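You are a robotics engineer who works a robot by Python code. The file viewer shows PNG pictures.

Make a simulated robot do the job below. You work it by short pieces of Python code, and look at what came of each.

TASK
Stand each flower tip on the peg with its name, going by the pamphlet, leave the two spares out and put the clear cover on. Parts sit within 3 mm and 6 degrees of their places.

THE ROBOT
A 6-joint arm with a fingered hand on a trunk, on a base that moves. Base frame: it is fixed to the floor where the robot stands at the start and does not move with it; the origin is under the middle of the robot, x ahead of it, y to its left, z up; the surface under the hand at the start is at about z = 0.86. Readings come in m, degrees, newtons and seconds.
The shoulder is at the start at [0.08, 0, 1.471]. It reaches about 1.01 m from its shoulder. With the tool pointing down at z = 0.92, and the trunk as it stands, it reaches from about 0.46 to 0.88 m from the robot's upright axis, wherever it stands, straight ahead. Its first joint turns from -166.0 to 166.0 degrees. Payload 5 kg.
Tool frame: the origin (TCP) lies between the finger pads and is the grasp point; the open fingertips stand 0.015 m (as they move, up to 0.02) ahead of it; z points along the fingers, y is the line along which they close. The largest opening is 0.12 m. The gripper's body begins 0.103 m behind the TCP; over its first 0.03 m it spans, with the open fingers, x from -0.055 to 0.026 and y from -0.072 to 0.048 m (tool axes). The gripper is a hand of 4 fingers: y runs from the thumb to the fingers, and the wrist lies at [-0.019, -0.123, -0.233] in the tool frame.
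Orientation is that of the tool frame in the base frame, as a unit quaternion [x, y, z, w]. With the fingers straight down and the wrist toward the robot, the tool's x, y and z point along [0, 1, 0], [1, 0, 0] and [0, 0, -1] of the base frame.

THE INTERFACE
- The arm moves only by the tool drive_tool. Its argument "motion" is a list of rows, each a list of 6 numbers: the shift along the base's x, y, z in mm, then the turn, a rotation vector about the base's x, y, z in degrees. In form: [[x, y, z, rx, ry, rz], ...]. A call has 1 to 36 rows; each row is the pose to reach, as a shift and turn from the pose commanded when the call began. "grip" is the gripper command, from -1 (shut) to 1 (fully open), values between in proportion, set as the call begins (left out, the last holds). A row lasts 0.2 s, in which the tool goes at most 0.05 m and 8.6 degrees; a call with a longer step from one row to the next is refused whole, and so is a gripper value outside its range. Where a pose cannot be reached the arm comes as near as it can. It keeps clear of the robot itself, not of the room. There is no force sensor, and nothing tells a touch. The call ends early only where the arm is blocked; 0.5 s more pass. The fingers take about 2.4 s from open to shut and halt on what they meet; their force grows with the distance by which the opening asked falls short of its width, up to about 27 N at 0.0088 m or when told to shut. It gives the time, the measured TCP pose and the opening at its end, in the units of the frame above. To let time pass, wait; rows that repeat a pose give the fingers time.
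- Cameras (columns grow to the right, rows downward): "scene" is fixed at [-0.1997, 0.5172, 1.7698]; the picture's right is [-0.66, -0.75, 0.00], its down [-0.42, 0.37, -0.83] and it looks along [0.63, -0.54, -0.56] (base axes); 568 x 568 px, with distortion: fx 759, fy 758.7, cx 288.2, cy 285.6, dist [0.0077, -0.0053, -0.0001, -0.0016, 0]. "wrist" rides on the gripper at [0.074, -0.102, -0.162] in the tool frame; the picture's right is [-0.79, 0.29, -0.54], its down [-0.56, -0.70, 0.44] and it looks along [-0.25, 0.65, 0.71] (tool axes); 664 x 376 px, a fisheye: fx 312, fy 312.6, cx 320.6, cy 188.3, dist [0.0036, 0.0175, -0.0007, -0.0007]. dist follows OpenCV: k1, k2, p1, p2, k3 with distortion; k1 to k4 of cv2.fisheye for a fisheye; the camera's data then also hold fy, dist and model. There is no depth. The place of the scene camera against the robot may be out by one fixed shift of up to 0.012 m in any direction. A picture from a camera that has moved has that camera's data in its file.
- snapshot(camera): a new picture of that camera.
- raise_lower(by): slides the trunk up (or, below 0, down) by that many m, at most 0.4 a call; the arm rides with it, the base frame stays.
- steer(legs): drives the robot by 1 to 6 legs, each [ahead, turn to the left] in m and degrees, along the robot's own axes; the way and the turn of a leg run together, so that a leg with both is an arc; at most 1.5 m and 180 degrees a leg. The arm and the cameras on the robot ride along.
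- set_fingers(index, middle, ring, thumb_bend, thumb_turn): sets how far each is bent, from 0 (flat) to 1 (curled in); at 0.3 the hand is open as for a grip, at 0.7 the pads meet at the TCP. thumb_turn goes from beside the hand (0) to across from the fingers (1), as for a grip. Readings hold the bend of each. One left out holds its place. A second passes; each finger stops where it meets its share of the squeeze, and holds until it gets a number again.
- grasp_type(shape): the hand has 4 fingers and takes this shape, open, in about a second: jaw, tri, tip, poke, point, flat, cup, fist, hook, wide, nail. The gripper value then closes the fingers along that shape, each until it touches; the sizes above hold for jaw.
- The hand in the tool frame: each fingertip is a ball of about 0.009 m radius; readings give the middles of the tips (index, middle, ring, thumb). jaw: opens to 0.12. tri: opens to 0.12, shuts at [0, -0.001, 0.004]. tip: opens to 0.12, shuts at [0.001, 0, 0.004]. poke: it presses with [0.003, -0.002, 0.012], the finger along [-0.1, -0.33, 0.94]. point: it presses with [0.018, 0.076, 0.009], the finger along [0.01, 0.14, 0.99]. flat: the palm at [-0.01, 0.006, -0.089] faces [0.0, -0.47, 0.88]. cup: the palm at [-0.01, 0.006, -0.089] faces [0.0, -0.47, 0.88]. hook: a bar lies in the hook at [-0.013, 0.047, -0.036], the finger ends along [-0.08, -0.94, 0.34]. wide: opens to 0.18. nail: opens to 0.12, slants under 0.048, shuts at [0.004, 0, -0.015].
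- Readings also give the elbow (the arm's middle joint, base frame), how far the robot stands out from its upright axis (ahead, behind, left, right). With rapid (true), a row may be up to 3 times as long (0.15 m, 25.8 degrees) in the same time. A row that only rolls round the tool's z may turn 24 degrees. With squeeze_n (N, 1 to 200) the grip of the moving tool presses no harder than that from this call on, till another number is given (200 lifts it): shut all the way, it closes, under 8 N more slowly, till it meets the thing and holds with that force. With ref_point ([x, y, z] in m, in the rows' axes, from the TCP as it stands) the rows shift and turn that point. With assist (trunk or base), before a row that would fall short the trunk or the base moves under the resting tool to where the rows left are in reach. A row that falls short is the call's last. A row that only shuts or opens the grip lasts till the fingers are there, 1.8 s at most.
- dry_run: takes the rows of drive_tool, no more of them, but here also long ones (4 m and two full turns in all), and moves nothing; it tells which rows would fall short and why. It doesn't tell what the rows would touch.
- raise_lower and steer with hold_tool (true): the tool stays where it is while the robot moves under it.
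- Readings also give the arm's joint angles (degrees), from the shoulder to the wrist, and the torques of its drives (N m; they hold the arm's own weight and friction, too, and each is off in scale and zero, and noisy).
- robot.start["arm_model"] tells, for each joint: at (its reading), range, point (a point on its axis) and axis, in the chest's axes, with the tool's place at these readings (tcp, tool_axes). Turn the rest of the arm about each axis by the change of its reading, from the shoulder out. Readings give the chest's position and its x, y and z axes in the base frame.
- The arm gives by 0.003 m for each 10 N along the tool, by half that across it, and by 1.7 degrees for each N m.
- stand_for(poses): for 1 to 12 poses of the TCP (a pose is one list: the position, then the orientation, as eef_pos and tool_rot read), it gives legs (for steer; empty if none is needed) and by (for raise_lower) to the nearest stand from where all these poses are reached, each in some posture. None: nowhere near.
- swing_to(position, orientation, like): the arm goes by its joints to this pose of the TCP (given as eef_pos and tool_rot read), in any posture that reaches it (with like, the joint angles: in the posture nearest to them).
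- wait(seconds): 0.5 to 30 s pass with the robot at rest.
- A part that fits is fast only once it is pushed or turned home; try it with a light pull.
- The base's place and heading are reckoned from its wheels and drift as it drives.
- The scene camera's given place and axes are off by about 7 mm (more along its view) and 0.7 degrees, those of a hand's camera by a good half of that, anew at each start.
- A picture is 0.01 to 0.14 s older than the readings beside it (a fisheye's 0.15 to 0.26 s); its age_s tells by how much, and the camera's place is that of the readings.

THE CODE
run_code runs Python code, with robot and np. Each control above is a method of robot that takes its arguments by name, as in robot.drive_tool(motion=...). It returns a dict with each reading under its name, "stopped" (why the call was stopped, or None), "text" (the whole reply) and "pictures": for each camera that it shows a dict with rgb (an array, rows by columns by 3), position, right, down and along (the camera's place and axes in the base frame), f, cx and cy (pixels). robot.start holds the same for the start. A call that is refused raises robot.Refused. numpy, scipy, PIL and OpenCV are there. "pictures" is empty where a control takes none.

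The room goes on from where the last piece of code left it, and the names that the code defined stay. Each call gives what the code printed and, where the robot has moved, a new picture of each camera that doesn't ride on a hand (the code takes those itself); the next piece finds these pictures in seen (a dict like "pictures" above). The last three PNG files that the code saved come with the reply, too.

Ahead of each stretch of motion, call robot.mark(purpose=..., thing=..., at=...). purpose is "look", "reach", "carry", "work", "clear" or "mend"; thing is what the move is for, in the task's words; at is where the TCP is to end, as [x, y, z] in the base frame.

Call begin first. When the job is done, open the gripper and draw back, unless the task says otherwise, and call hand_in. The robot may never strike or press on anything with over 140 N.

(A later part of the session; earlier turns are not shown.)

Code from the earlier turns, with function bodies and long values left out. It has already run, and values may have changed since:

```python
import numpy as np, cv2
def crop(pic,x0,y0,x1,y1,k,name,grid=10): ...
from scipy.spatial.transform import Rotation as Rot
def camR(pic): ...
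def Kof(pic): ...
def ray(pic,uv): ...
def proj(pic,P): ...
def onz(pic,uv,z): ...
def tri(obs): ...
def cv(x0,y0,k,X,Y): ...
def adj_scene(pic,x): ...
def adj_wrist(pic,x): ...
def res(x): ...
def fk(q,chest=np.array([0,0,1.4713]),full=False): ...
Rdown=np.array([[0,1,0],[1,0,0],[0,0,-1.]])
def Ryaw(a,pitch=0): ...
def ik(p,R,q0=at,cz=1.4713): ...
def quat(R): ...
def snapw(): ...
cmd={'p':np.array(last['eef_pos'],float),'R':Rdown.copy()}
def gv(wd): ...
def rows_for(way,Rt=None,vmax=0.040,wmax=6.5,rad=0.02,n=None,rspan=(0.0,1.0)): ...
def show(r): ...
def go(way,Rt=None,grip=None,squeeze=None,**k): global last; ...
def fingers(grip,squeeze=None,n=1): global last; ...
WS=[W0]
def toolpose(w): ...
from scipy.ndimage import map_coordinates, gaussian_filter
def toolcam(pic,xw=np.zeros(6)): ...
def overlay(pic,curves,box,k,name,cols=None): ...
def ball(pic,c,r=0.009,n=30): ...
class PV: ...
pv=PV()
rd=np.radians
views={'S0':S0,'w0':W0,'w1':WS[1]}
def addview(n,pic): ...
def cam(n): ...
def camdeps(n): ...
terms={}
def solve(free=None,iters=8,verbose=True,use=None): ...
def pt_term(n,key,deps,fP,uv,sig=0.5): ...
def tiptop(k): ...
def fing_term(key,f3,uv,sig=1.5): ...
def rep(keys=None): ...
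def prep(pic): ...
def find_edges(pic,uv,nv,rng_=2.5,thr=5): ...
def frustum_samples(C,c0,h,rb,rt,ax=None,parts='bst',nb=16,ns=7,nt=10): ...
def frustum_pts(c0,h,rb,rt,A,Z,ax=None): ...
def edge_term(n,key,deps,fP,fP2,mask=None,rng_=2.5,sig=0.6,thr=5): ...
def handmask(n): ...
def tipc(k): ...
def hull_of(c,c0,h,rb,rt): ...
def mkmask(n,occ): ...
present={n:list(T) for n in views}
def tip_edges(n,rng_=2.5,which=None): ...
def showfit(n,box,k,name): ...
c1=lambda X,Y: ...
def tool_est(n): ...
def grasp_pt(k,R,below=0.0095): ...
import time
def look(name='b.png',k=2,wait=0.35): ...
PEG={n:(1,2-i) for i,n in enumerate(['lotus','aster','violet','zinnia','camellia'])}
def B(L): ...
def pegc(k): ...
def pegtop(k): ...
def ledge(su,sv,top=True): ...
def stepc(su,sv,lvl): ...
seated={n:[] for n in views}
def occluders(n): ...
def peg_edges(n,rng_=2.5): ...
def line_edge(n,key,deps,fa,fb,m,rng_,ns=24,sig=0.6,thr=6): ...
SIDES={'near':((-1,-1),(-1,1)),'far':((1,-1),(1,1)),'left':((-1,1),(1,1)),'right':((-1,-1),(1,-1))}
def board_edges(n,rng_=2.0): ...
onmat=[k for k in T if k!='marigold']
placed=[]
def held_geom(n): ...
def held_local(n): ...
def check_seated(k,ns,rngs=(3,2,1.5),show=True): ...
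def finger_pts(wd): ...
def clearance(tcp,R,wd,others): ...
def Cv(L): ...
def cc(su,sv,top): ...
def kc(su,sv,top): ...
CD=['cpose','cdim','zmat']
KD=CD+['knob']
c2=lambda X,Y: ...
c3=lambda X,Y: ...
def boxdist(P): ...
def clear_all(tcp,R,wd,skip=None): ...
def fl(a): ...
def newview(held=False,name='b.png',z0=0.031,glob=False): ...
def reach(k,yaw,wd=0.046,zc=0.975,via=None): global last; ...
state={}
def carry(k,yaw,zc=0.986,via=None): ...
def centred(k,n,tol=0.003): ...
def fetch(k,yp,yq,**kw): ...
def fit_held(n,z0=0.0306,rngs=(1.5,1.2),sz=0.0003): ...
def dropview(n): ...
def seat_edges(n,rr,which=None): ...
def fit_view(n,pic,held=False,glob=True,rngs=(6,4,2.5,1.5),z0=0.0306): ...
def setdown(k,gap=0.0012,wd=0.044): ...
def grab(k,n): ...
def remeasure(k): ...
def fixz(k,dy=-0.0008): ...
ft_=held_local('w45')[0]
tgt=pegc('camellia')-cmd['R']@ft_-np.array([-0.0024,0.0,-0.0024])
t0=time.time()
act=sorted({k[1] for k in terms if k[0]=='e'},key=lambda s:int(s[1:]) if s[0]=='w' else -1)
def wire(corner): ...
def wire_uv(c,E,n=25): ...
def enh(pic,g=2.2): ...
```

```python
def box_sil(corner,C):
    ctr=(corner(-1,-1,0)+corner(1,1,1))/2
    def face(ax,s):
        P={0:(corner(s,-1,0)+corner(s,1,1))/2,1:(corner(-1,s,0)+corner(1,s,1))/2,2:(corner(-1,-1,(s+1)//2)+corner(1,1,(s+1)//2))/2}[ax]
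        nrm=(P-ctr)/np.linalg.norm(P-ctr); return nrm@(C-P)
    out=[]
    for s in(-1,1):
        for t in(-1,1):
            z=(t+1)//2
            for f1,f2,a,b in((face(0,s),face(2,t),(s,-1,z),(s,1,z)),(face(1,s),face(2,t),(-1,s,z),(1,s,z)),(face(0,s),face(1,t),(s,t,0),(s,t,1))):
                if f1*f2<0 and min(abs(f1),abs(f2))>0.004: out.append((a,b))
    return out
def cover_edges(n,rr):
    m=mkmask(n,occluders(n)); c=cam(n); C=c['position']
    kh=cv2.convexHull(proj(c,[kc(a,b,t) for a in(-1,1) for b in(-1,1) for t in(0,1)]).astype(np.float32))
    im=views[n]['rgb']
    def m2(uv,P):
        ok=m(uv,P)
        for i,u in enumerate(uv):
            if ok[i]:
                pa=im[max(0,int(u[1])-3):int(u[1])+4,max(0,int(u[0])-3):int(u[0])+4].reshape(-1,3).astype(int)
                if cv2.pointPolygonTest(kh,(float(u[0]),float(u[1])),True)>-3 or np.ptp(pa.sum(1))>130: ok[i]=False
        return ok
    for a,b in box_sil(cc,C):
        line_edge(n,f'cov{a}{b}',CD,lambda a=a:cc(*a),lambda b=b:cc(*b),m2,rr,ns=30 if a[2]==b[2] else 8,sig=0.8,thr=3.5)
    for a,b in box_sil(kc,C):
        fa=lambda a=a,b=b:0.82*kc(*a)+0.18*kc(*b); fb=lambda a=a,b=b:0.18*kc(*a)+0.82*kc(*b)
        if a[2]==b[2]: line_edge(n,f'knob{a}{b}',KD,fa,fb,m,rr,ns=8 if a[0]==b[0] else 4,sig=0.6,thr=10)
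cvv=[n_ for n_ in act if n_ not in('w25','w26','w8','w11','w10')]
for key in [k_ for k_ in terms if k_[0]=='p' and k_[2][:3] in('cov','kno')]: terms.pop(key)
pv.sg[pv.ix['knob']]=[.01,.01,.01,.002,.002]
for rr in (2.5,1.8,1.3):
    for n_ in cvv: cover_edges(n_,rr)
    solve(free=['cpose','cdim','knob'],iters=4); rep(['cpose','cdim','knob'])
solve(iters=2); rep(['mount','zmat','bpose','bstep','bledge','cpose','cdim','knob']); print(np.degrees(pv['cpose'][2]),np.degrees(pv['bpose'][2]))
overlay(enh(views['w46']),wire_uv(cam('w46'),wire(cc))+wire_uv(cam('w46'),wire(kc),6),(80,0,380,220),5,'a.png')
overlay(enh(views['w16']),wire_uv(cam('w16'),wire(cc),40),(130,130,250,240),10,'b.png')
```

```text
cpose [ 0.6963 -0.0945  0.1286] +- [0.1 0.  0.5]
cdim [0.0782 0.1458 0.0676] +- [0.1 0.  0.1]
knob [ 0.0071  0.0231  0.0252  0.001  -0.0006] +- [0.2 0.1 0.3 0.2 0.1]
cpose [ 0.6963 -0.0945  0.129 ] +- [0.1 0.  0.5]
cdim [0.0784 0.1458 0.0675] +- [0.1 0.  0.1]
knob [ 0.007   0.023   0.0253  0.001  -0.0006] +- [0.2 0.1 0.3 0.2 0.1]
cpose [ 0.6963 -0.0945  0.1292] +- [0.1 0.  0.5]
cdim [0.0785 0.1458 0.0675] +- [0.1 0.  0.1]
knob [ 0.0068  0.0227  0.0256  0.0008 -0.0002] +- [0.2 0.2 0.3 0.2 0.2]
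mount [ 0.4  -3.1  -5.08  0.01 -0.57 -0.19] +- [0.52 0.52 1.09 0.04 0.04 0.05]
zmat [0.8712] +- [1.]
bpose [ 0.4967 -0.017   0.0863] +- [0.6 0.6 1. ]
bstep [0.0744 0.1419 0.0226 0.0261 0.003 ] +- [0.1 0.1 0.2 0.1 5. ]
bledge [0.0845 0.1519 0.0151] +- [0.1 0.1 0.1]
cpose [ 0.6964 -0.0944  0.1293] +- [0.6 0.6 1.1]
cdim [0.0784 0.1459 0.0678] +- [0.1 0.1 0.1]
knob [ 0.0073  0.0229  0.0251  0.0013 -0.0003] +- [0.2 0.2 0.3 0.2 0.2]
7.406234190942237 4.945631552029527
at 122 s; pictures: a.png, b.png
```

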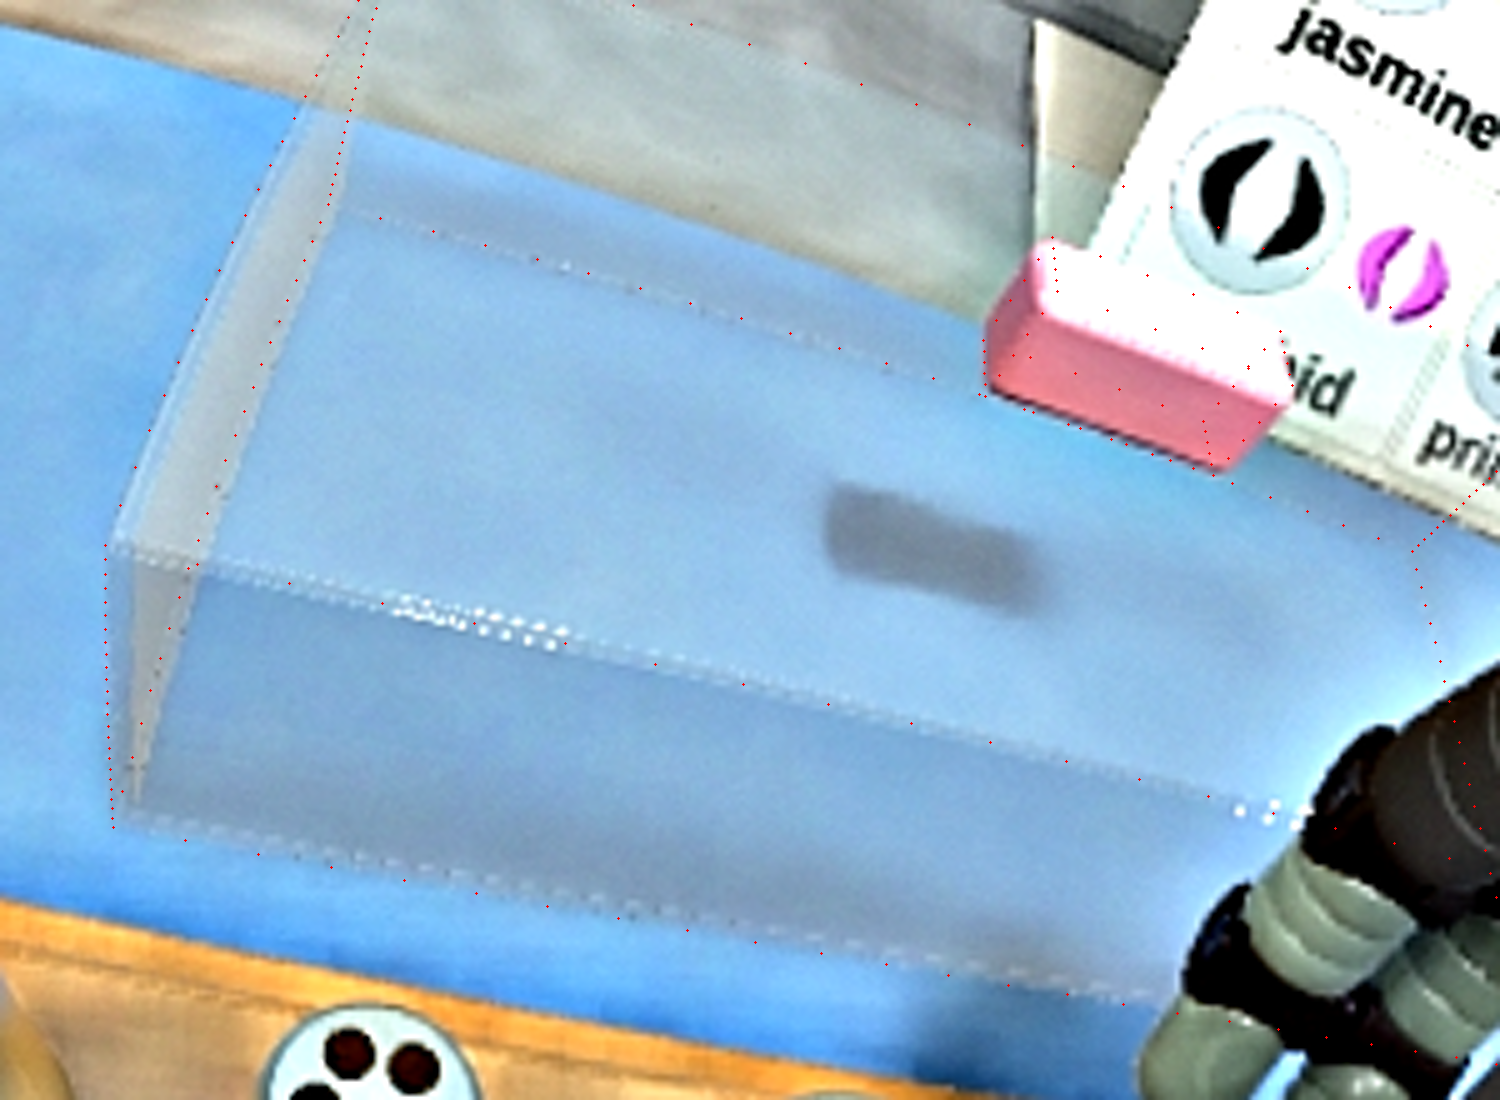

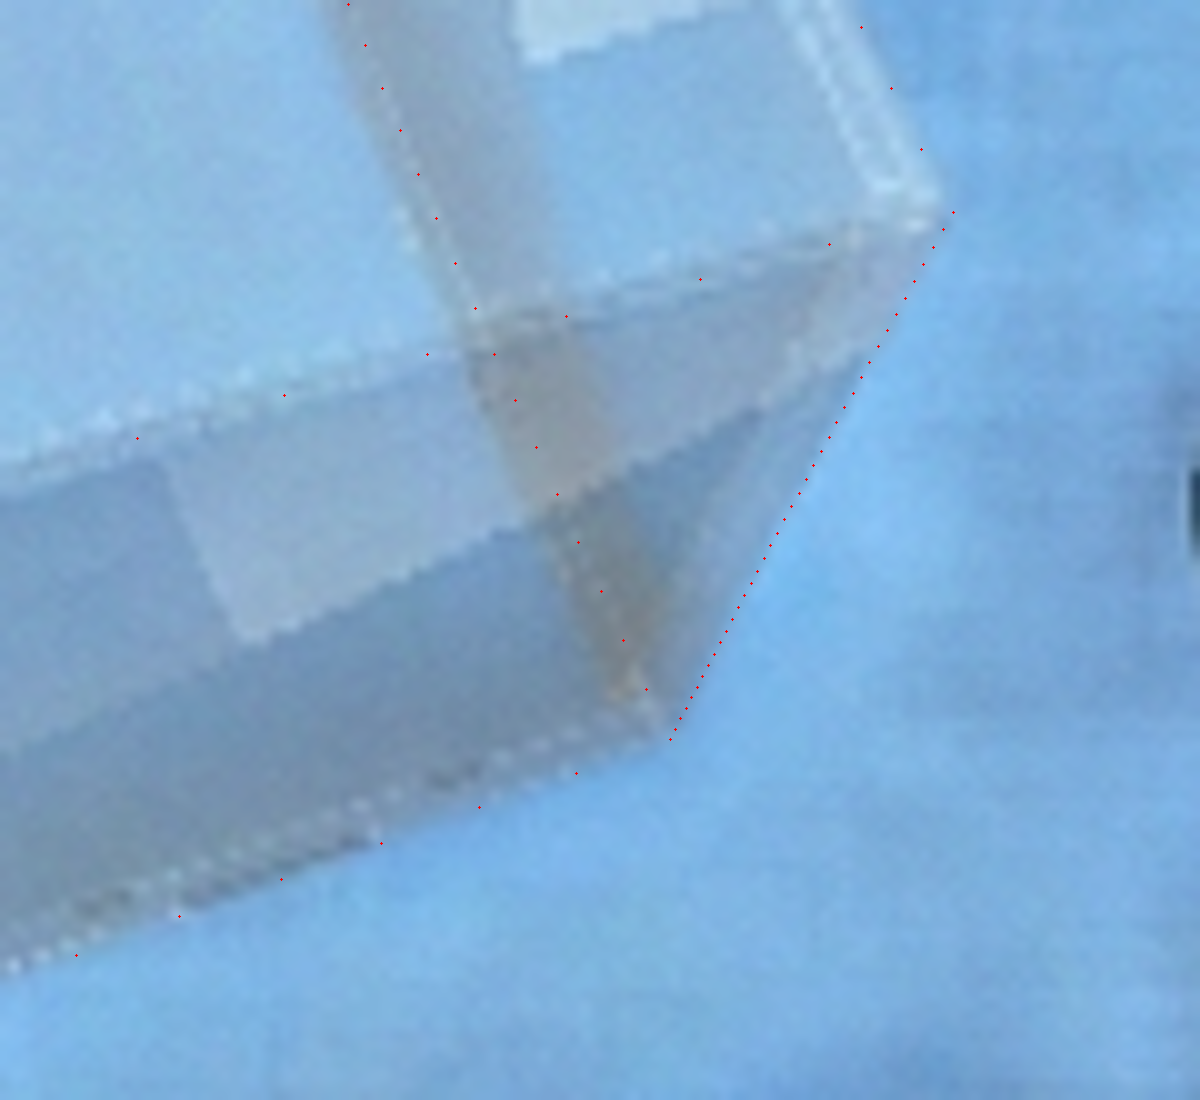

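```python
yawc=float(np.degrees(pv['cpose'][2])); Rc=Ryaw(yawc)
tgk=Cv([0.0003,0,pv['cdim'][2]+0.018])-Rc@np.array([-0.0003,-0.0006,0]); print(tgk)
bias=np.array([-0.0022,0.0006,-0.0015]); t=tgk-bias
robot.mark(purpose='reach',thing='clear cover',at=fl(tgk))
c0=cmd['p'].copy()
rows,pe,Re=rows_for([[c0[0],c0[1],0.995],[t[0],t[1],0.997],t+[0,0,0.003]],Rc,rad=0.022,rspan=(0.25,0.85),vmax=0.036)
rows.append([*fl((t-c0)*1000),*rows[-1][3:]])
r=robot.drive_tool(motion=rows); last=r; cmd['p']=t.copy(); cmd['R']=Rc; show(r)
w=look('b.png'); n='w%d'%(len(WS)-1); addview(n,w); present[n]=list(onmat); seated[n]=list(placed)
pv.sg[pv.ix['v_'+n]]=[.0015,.0015,.002]+[rd(.15)]*3
for rr in (4,2.5,1.5):
    cover_edges(n,rr); board_edges(n,rr); seat_edges(n,rr); tip_edges(n,rr); solve(free=['v_'+n],iters=3)
pe,Re=tool_est(n); print('tcp-target',(pe-tgk)*1000,'rot',Rot.from_matrix(Re@Rc.T).as_rotvec(degrees=True)); rep(['v_'+n])
overlay(enh(w,1.6),wire_uv(cam(n),wire(cc),40)+wire_uv(cam(n),wire(kc),8),(100,60,500,376),4,'a.png')
```

```text
[ 0.6973 -0.094   0.957 ]
t 124.5 pos [0.6962, -0.0934, 0.9579] err mm [-3.3  1.2 -0.6] rot err [-0.02  0.32 -0.19] w 0.0423 stopped None 
  tips [[0.0124, 0.0311, 0.0054], [-0.0117, 0.0305, 0.005], [-0.0331, -0.008, -0.0643], [-0.0002, -0.0329, 0.0036]] q [14.4, 21.2, 0.0, 90.4, 13.2, -77.1, -20.6] chest [-0.0001, 0.0003, 1.4682]
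wrist picture 47
tcp-target [-1.2141  0.4538  2.6504] rot [-0.0483  0.1833 -0.0788]
v_w47 [-0.02 -0.42  1.73  0.05 -0.06  0.01] +- [0.4  0.33 0.25 0.07 0.1  0.03]
at 125 s; pictures: scene, b.png, a.png
```

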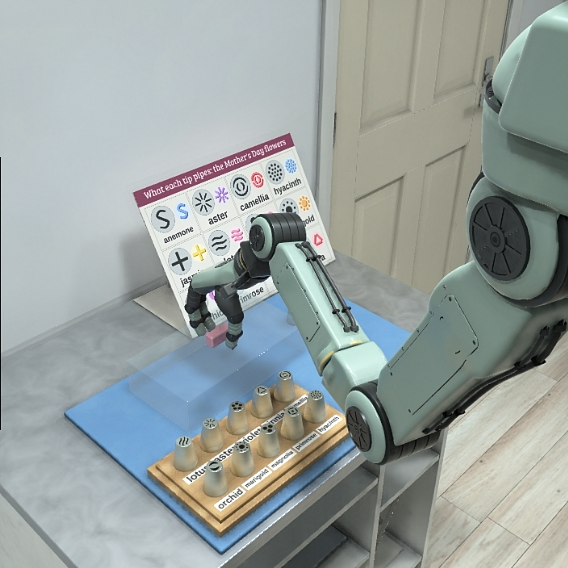

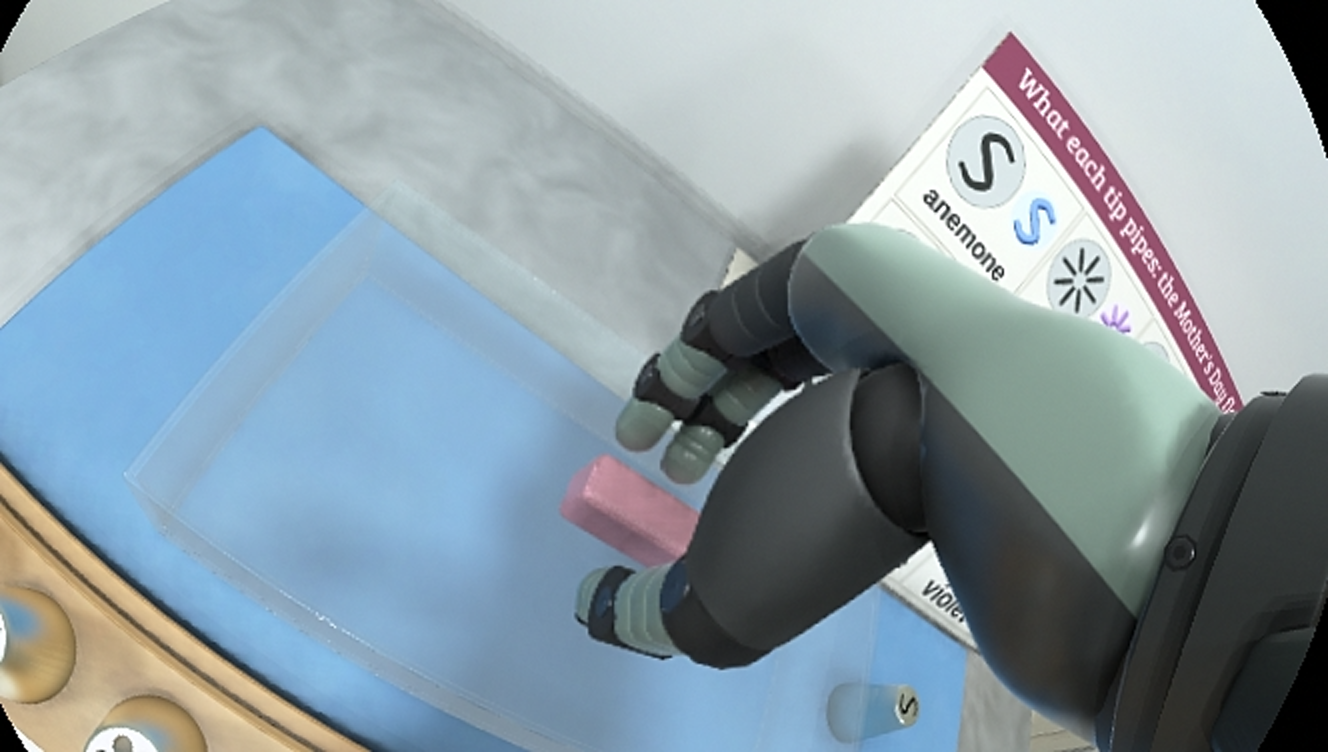

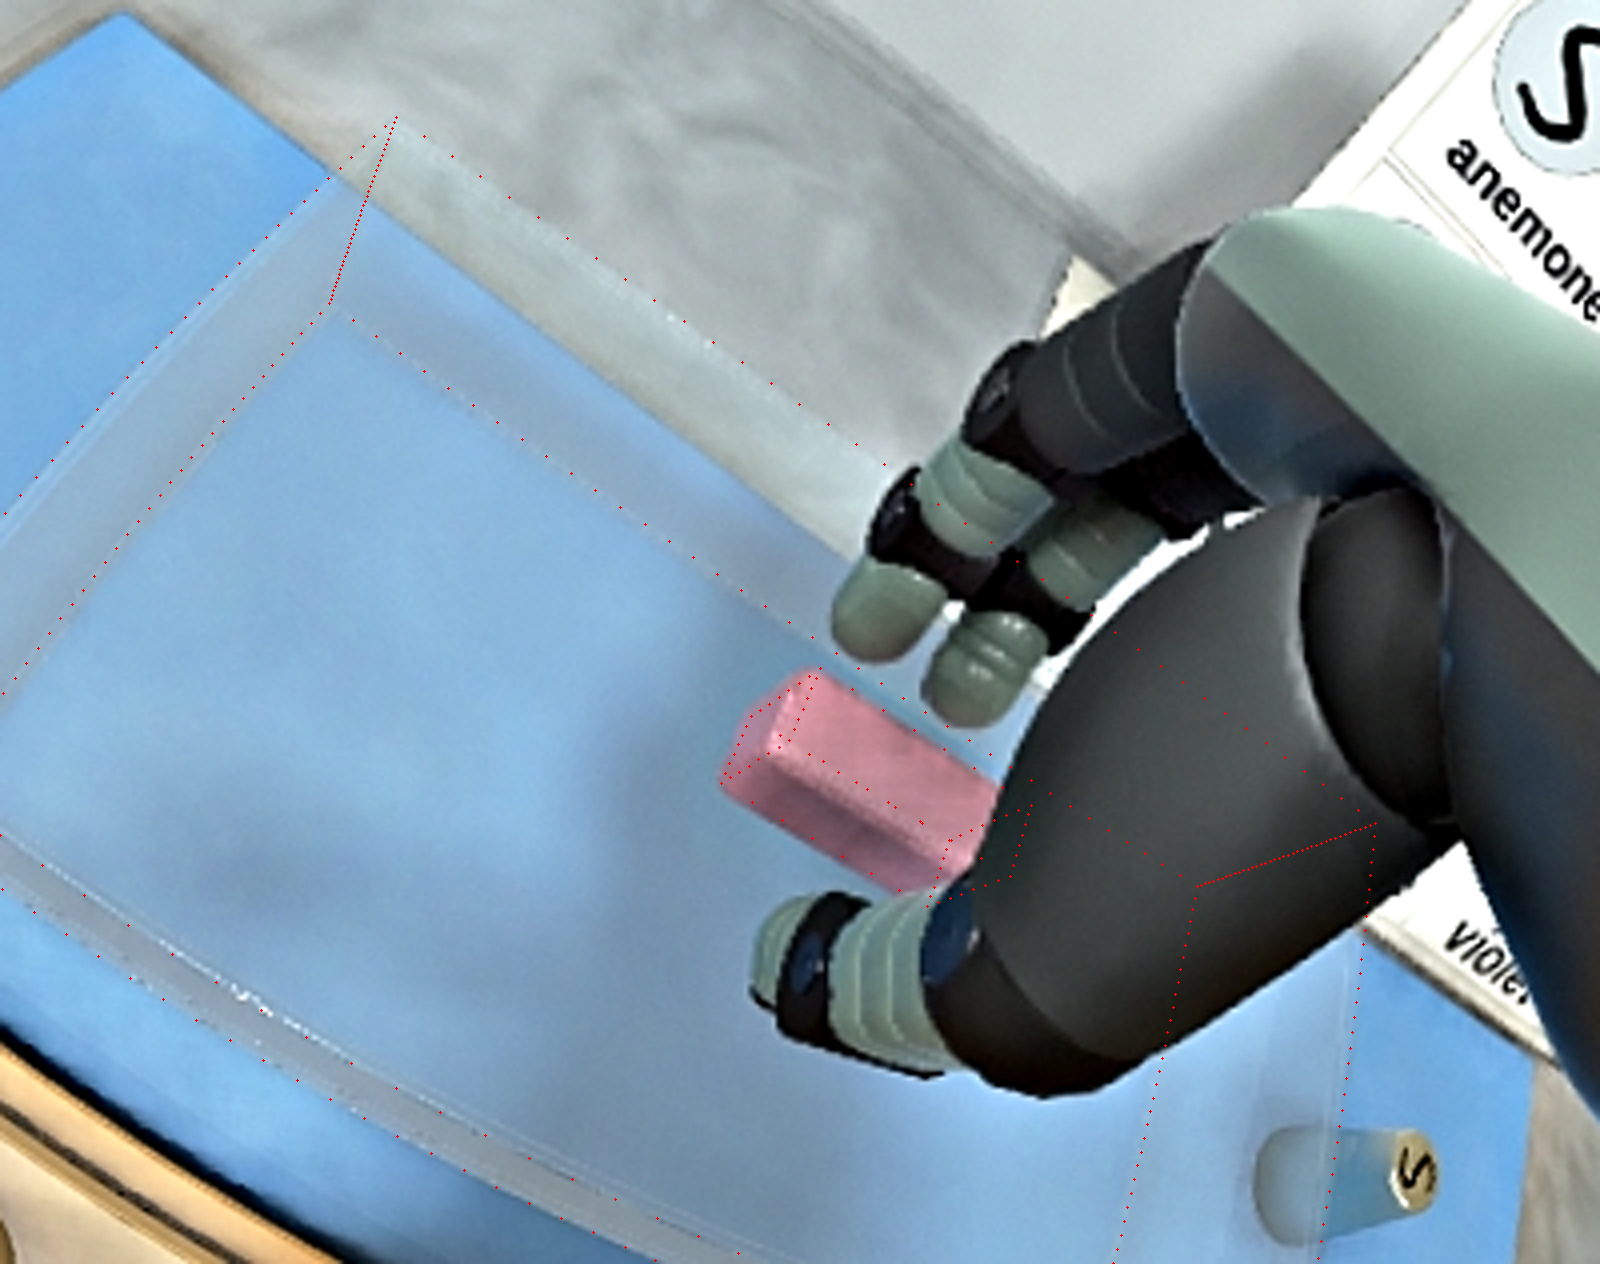

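```python
r=fingers(-1,20)
w=look('b.png'); n='w%d'%(len(WS)-1); ng=n; addview(n,w); present[n]=list(onmat); seated[n]=list(placed)
pv.sg[pv.ix['v_'+n]]=[.0015,.0015,.0015]+[rd(.15)]*3
for rr in (4,2.5,1.5):
    board_edges(n,rr); seat_edges(n,rr); tip_edges(n,rr); solve(free=['v_'+n],iters=3)
pe,Re=tool_est(n); print('tcp',pe,'tcp-cmd',(pe-cmd['p'])*1000)
print('cover base centre in tool if unmoved',Re.T@(Cv([0,0,0])-pe)*1000)
overlay(enh(w,1.6),wire_uv(cam(n),wire(cc),40)+wire_uv(cam(n),wire(kc),8),(40,60,440,376),4,'a.png')
```

```text
t 126.2 pos [0.6961, -0.0932, 0.958] err mm [-3.4  1.4 -0.5] rot err [ 0.07  0.25 -0.19] w 0.0157 stopped None 
  tips [[0.0115, 0.0132, 0.0044], [-0.0111, 0.0138, 0.0042], [-0.0338, -0.0077, -0.0694], [-0.0002, -0.0193, 0.0031]] q [14.4, 21.1, 0.0, 90.4, 13.2, -77.1, -20.6] chest [-0.0001, 0.0003, 1.4681]
wrist picture 48
tcp [ 0.6969 -0.0932  0.9576] tcp-cmd [-2.6314  1.396  -0.8801]
cover base centre in tool if unmoved [-1.0053 -0.3135 86.387 ]
at 126 s; pictures: scene, b.png, a.png
```

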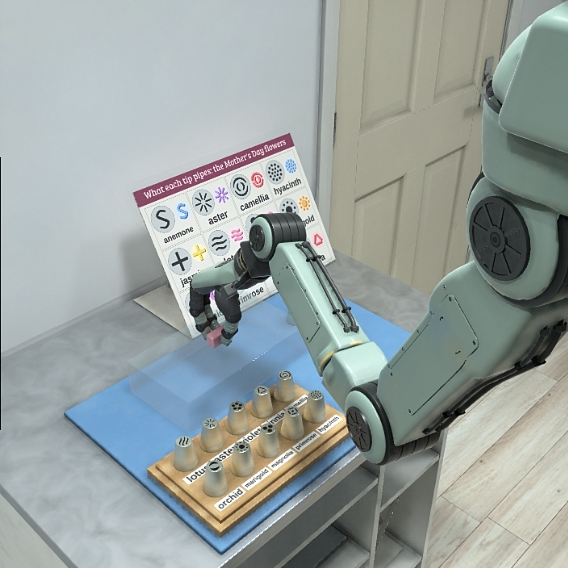

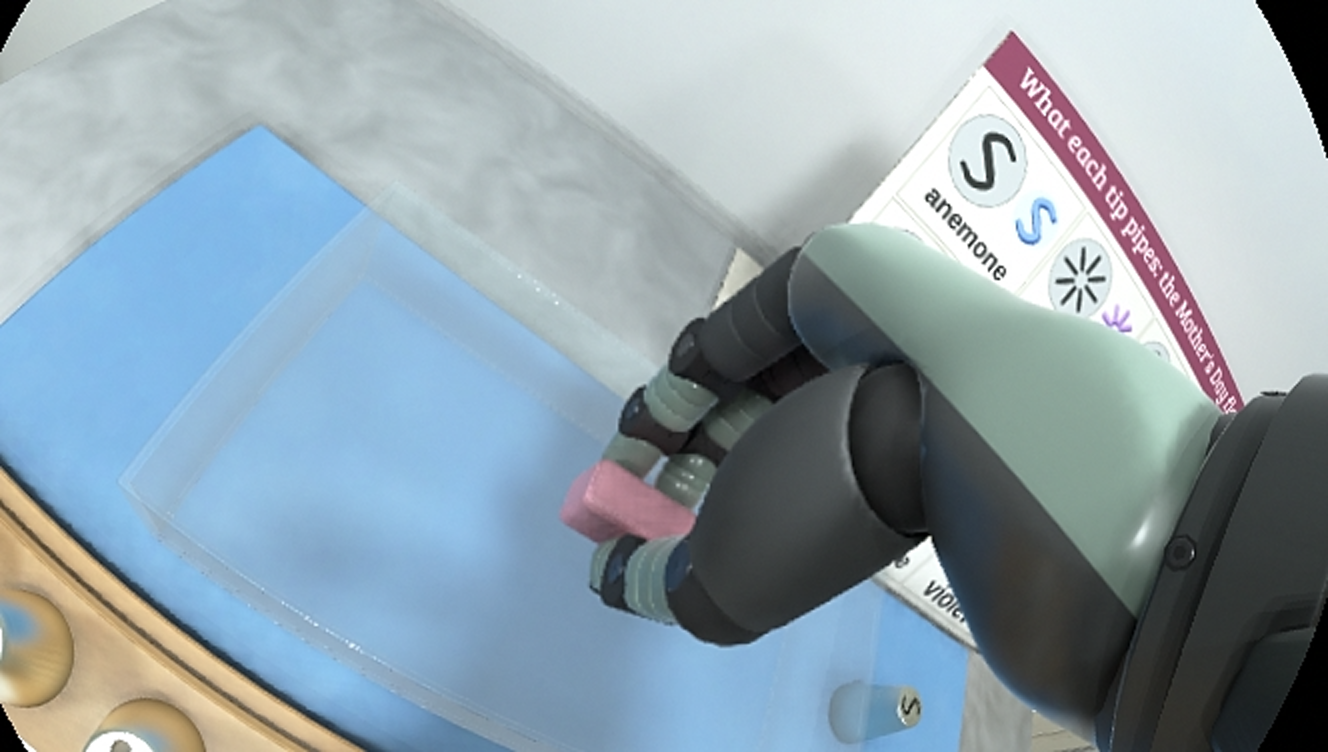

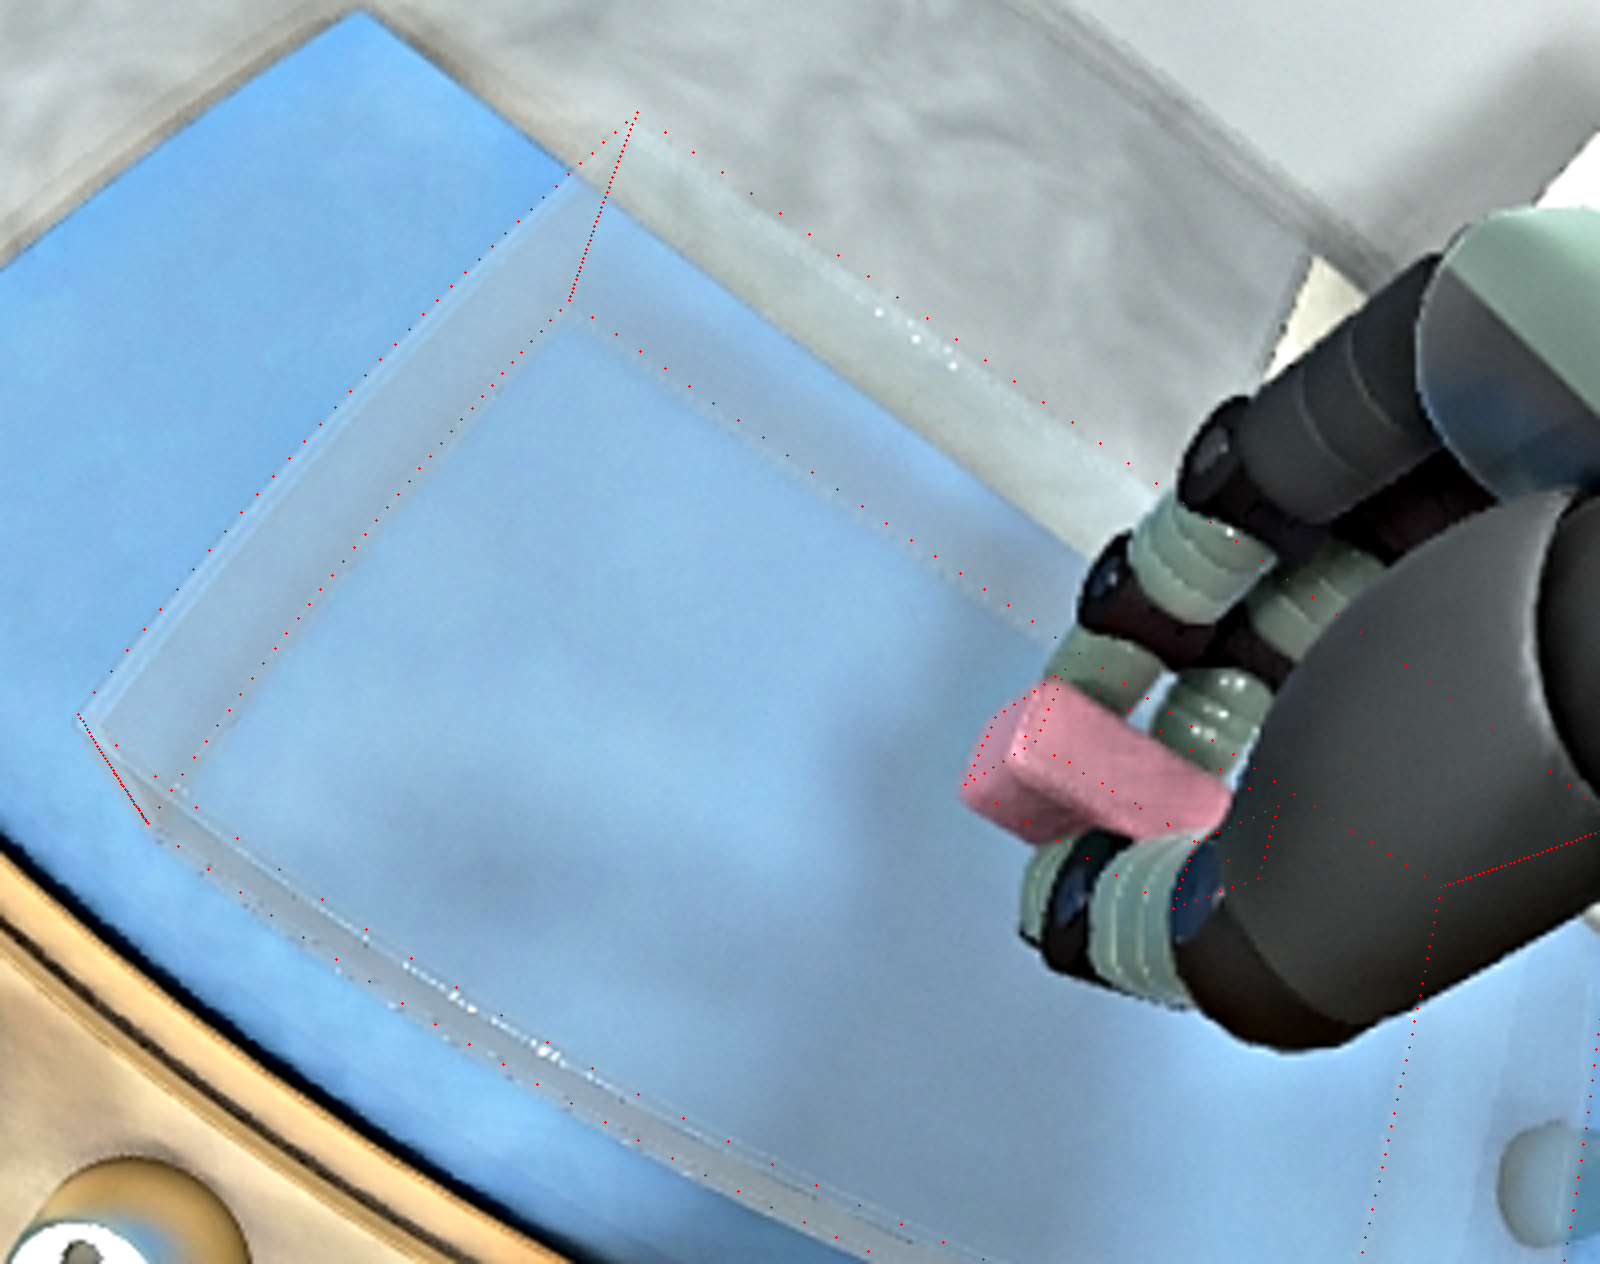

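```python
def hc_local(n):
    v=pv['hc_'+n]; Rh=Rot.from_rotvec(v[3:6]).as_matrix()@Rdown.T   # cover axes in tool frame
    return np.array(v[:3])+np.array([0,0,0.005])-Rh[:,2]*(0.0864-0.005),Rh
def hc_world(n):
    o,Rh=hc_local(n); pe,Re=tool_est(n); return pe+Re@o,Re@Rh
def fit_cover_held(n,v0,rngs=(4,2.5,1.6,1.2),sig=(.003,.003,.002,.04,.04,.04)):
    pic=views[n]; tcc=toolcam(pic,pv['mount'].copy()); nm='hc_'+n
    pv.add(nm,v0,1); pv.set(nm,v0,mu=True); pv.sg[pv.ix[nm]]=sig; hm=handmask(n); im=pic['rgb']
    def corner(su,sv,top): o,Rh=hc_local(n); a,b,h=pv['cdim']; return o+Rh@np.array([su*a,sv*b,h*top])
    def kcorner(su,sv,top): o,Rh=hc_local(n); a,b,h,u0,v0_=pv['knob']; return o+Rh@np.array([u0+su*a,v0_+sv*b,pv['cdim'][2]+h*top])
    E_=[]
    for rr in rngs:
        keys=[]; E_=[]
        for a,b in box_sil(corner,tcc['position']):
            tt=np.linspace(.02,.98,60 if a[2]==b[2] else 12)[:,None]; fP=lambda a=a,b=b,tt=tt:corner(*a)*(1-tt)+corner(*b)*tt
            uv=proj(tcc,fP()); t=proj(tcc,fP()+0.002*(corner(*b)-corner(*a)))-uv; t/=np.linalg.norm(t,axis=1)[:,None]; nv=np.c_[-t[:,1],t[:,0]]
            e,ok=find_edges(pic,uv,nv,rr,3.5)
            for i,u in enumerate(uv):
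                if ok[i]:
                    pa=im[max(0,int(u[1])-3):int(u[1])+4,max(0,int(u[0])-3):int(u[0])+4].reshape(-1,3).astype(int)
                    if hm[int(u[1]),int(u[0])] or np.ptp(pa.sum(1))>130: ok[i]=False
            if ok.sum()>3:
                key=('e','hc',str((a,b))); keys.append(key); E_.append(e[ok])
                terms[key]=([nm],lambda fP=fP,ok=ok,e=e,nv=nv:((proj(tcc,fP()[ok])-e[ok])*nv[ok]).sum(1)/0.8)
        solve(free=[nm],iters=5)
        rs={k[2]:terms.pop(k)[1]()*0.8 for k in keys}
    print({k:(len(v),round(float(np.median(np.abs(v))),2)) for k,v in rs.items()})
    v=pv[nm]; print('cover in hand: shift mm',np.round(v[:3]*1000,1),'rot deg (tool axes)',np.round(np.degrees(v[3:]),2),'sd',np.round(pv.sd[pv.ix[nm]][:3]*1000,1),np.round(np.degrees(pv.sd[pv.ix[nm]][3:]),2),'base',np.round(hc_local(n)[0]*1000,1))
    return wire_uv(tcc,wire(corner),40)+wire_uv(tcc,wire(kcorner),6),E_
cu,E_=fit_cover_held(ng,[-0.001,-0.002,0,0,0,0],sig=(.003,.003,.0005,.004,.004,.04))
o,Rh=hc_world(ng); print(o,Rot.from_matrix(Rh).as_rotvec(degrees=True))
seatTCP=B([0,0,pv['bledge'][2]+0.0864])
robot.mark(purpose='carry',thing='clear cover',at=fl(seatTCP))
c0=cmd['p'].copy()
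r=go([c0+[0,0,0.04],c0+[-0.008,0.003,0.090]],n=8,rad=0.02)
w=look('b.png'); n='w%d'%(len(WS)-1); addview(n,w); present[n]=list(onmat); seated[n]=list(placed)
cu,E_=fit_cover_held(n,pv['hc_'+ng].copy())
overlay(enh(w,1.6),cu+E_,(40,60,460,376),3.5 and 4,'a.png',cols=[(255,0,0)]*len(cu)+[(255,255,0)]*len(E_))
```

```text
{'((-1, -1, 0), (-1, 1, 0))': (32, 0.1), '((-1, -1, 1), (1, -1, 1))': (6, 0.13), '((-1, 1, 0), (-1, 1, 1))': (11, 0.14), '((1, -1, 1), (1, 1, 1))': (24, 0.11), '((-1, 1, 1), (1, 1, 1))': (58, 0.09)}
cover in hand: shift mm [-1.2 -2.2  0.4] rot deg (tool axes) [-0.06 -0.03 -0.17] sd [0.2 0.3 0.2] [0.19 0.12 0.09] base [-1.2 -2.2 86.8]
[ 0.6946 -0.0948  0.8708] [-0.1296  0.1039  7.4406]
t 128.2 pos [0.6882, -0.089, 1.0481] err mm [-3.3  2.6 -0.4] rot err [ 0.07  0.25 -0.19] w 0.013 stopped None 
  tips [[0.0126, 0.0132, 0.0049], [-0.0111, 0.0138, 0.0042], [-0.0326, -0.005, -0.078], [-0.0003, -0.02, 0.0028]] q [14.2, 24.8, 0.0, 100.7, 12.7, -90.6, -17.2] chest [0.0004, -0.0003, 1.4699]
wrist picture 49
{'((-1, -1, 0), (-1, 1, 0))': (30, 0.16), '((-1, -1, 1), (1, -1, 1))': (6, 0.12), '((-1, 1, 0), (-1, 1, 1))': (5, 0.51), '((1, -1, 1), (1, 1, 1))': (27, 0.15), '((-1, 1, 1), (1, 1, 1))': (59, 0.1)}
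cover in hand: shift mm [ 0.4 -1.5  2.9] rot deg (tool axes) [-0.19 -0.73 -0.76] sd [0.2 0.6 0.2] [0.39 0.17 0.14] base [-0.7 -1.3 89.3]
at 128 s; pictures: scene, b.png, a.png
```

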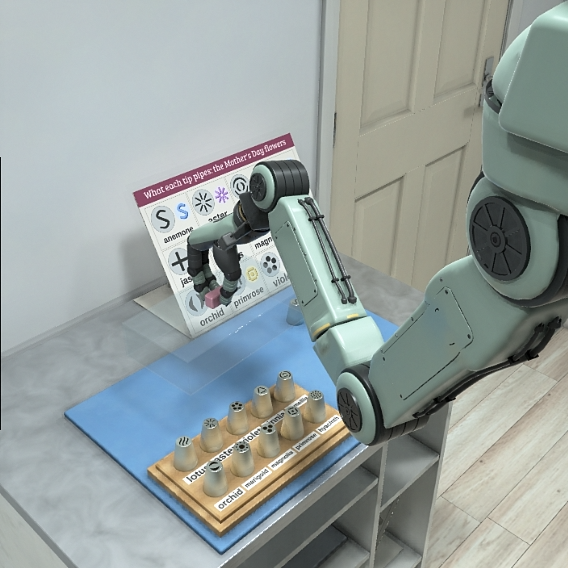

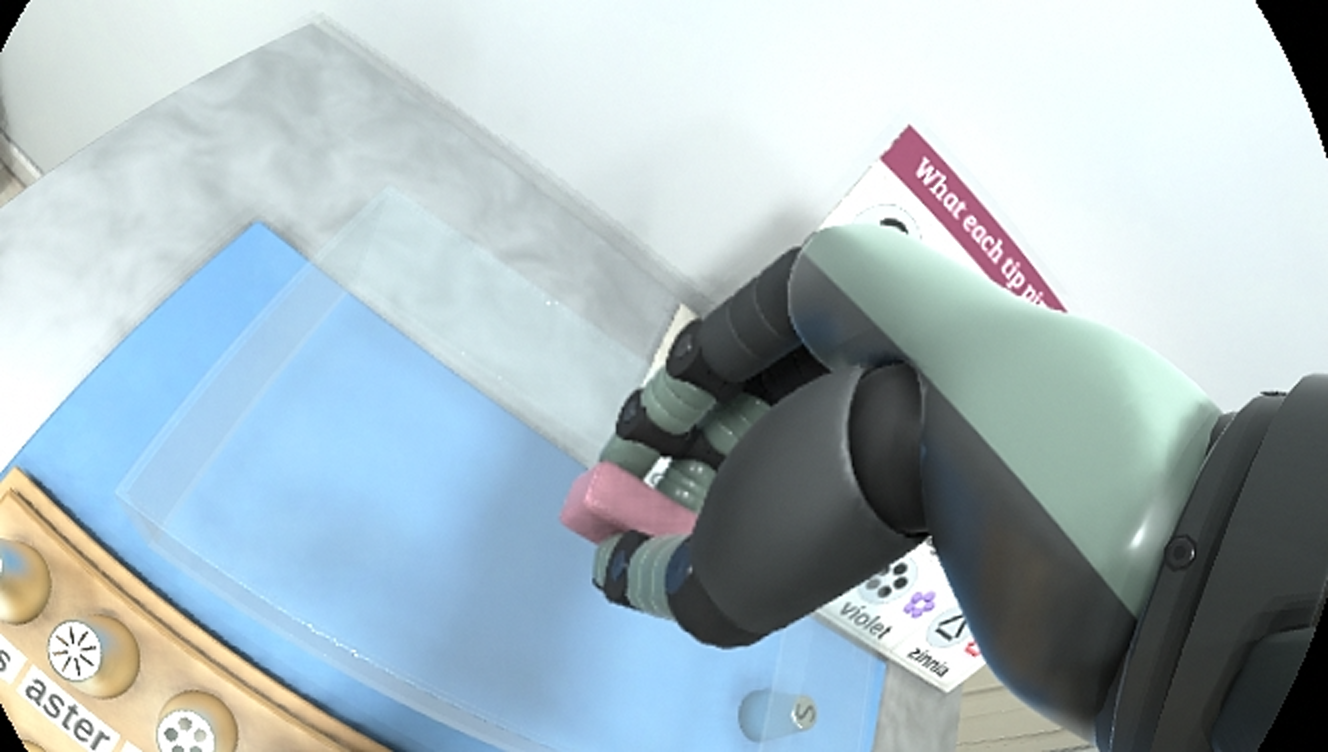

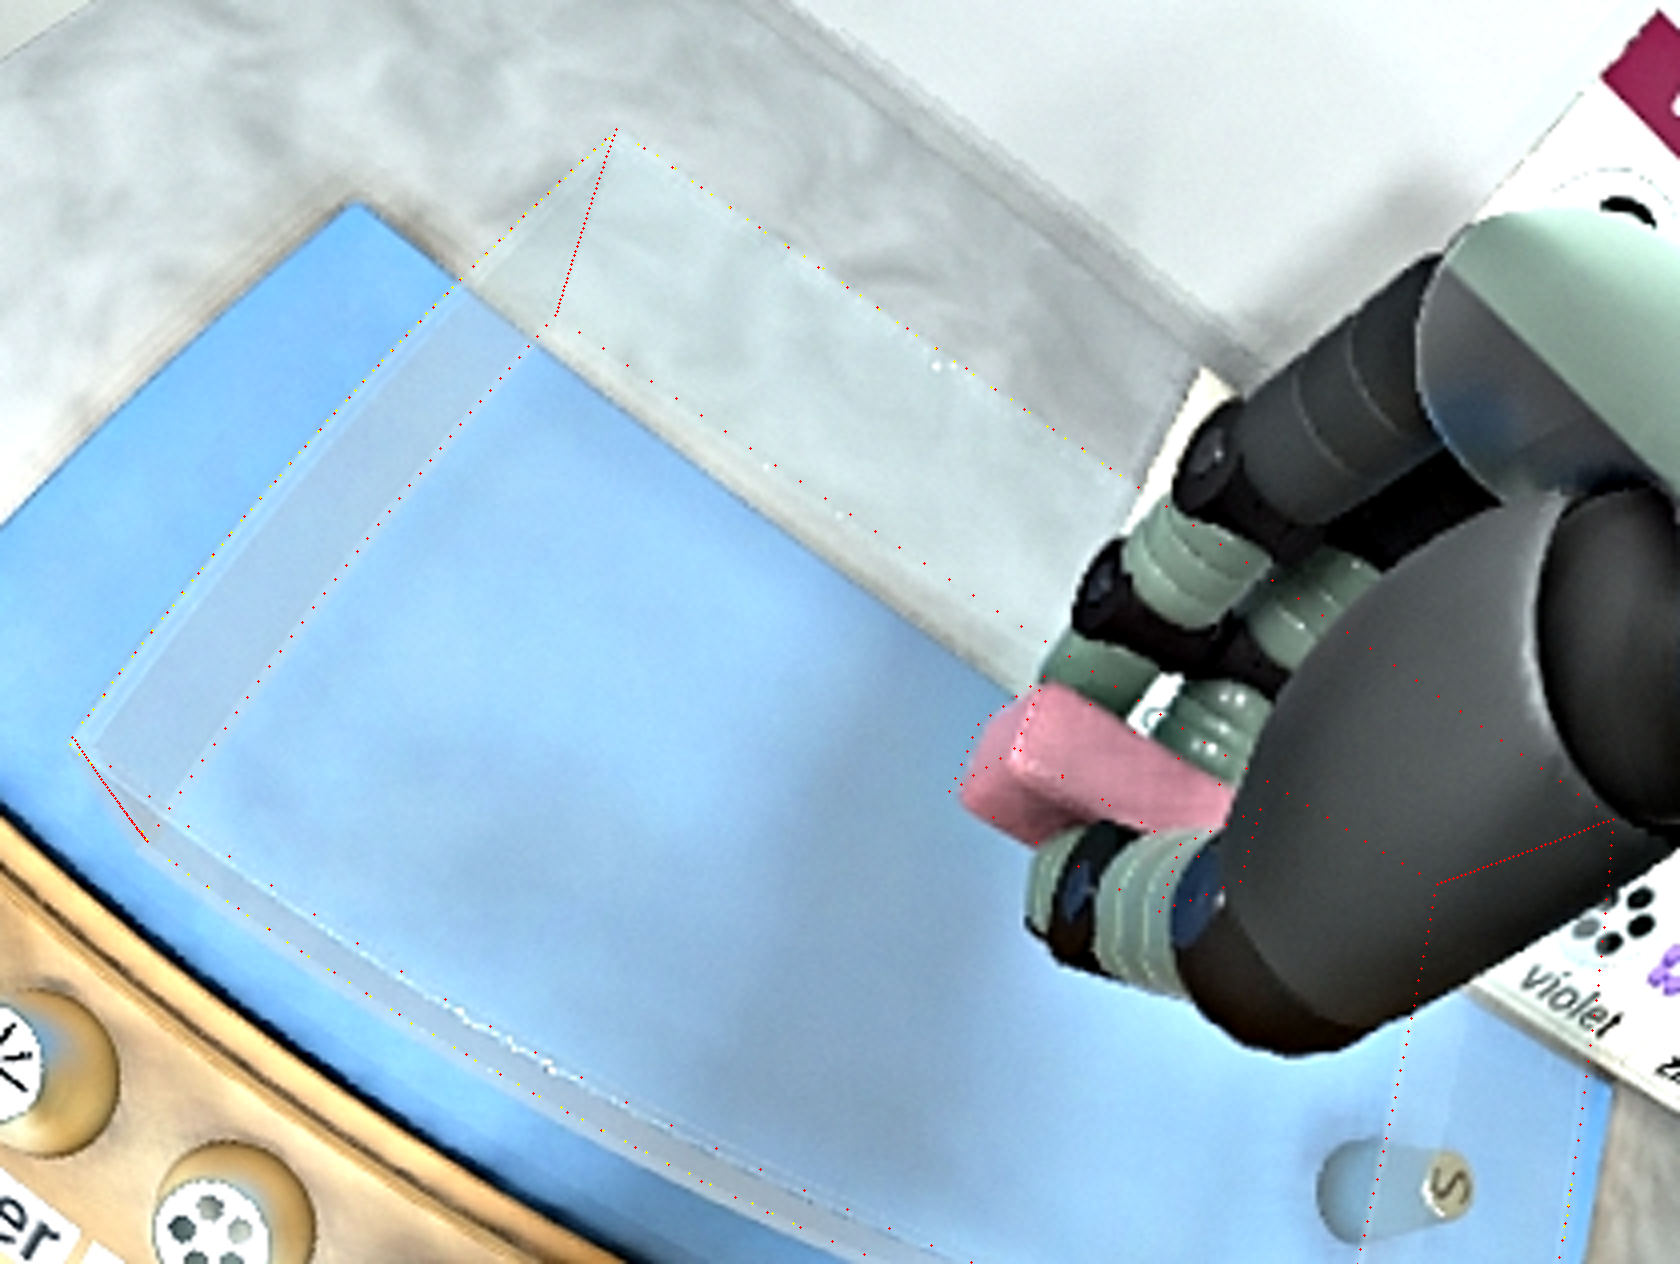

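```python
Rb=Ryaw(4.65); bias=np.array([-0.0022,0.0008,-0.001])
h=B([0,0,pv['bstep'][3]+0.008])-Rb@np.array([-0.001,-0.0025,0.0875])-bias; print(h)
c0=cmd['p'].copy()
rows,pe,Re=rows_for([[h[0],h[1],c0[2]],h],Rb,rad=0.014,rspan=(0.0,0.6),vmax=0.028)
rows.append(rows[-1])
r=robot.drive_tool(motion=rows); last=r; cmd['p']=h.copy(); cmd['R']=Rb; show(r)
w=look('b.png'); n='w%d'%(len(WS)-1); addview(n,w); present[n]=list(onmat); seated[n]=list(placed)
pv.sg[pv.ix['v_'+n]]=[.0015,.0015,.002]+[rd(.15)]*3
for rr in (4,2.5,1.5):
    board_edges(n,min(rr,2.5)); seat_edges(n,rr); tip_edges(n,rr); solve(free=['v_'+n],iters=3)
print((tool_est(n)[0]-cmd['p'])*1000)
cu,E_=fit_cover_held(n,[-0.001,-0.002,0.001,0.01,-0.01,-0.005],rngs=(3,2,1.4))
def cover_rel(n):
    o,Rh=hc_world(n); a=pv['bpose'][2]; Rbd=Rot.from_euler('z',a).as_matrix()
    L=Rbd.T@(o-B([0,0,pv['bledge'][2]])); rv=Rot.from_matrix(Rbd.T@Rh).as_rotvec(degrees=True)
    print('cover vs seat (board axes) mm',np.round(L*1000,1),'deg',np.round(rv,2)); return L,rv
cover_rel(n)
overlay(enh(w,1.6),cu+E_,(40,60,460,376),4,'a.png',cols=[(255,0,0)]*len(cu)+[(255,255,0)]*len(E_))
showfit(n,(40,60,460,376),4,'c.png')
```

```text
[ 0.5013 -0.0166  0.9938]
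t 131.2 pos [0.4967, -0.0156, 0.994] err mm [-4.6  1.   0.2] rot err [-0.08  0.08  0.13] w 0.0131 stopped None 
  tips [[0.0126, 0.0132, 0.0049], [-0.0119, 0.0136, 0.005], [-0.0326, -0.005, -0.078], [-0.0003, -0.02, 0.0028]] q [8.6, -5.2, 0.0, 131.0, 7.9, -89.4, -10.9] chest [0.0004, -0.0002, 1.47]
wrist picture 50
[-2.8145  0.1613  2.6631]
{'((-1, -1, 0), (-1, 1, 0))': (23, 0.61), '((-1, -1, 1), (1, -1, 1))': (6, 0.25), '((-1, 1, 0), (-1, 1, 1))': (7, 0.52), '((1, -1, 1), (1, 1, 1))': (28, 0.3), '((-1, 1, 1), (1, 1, 1))': (41, 0.52)}
cover in hand: shift mm [-0.4 -2.4  1.9] rot deg (tool axes) [ 1.32 -0.41 -0.07] sd [0.3 0.7 0.2] [0.42 0.19 0.16] base [-1.  -4.2 88.3]
cover vs seat (board axes) mm [-2.8 -0.7 21.9] deg [-0.49  1.55  0.01]
at 131 s; pictures: scene, b.png, a.png, c.png
```

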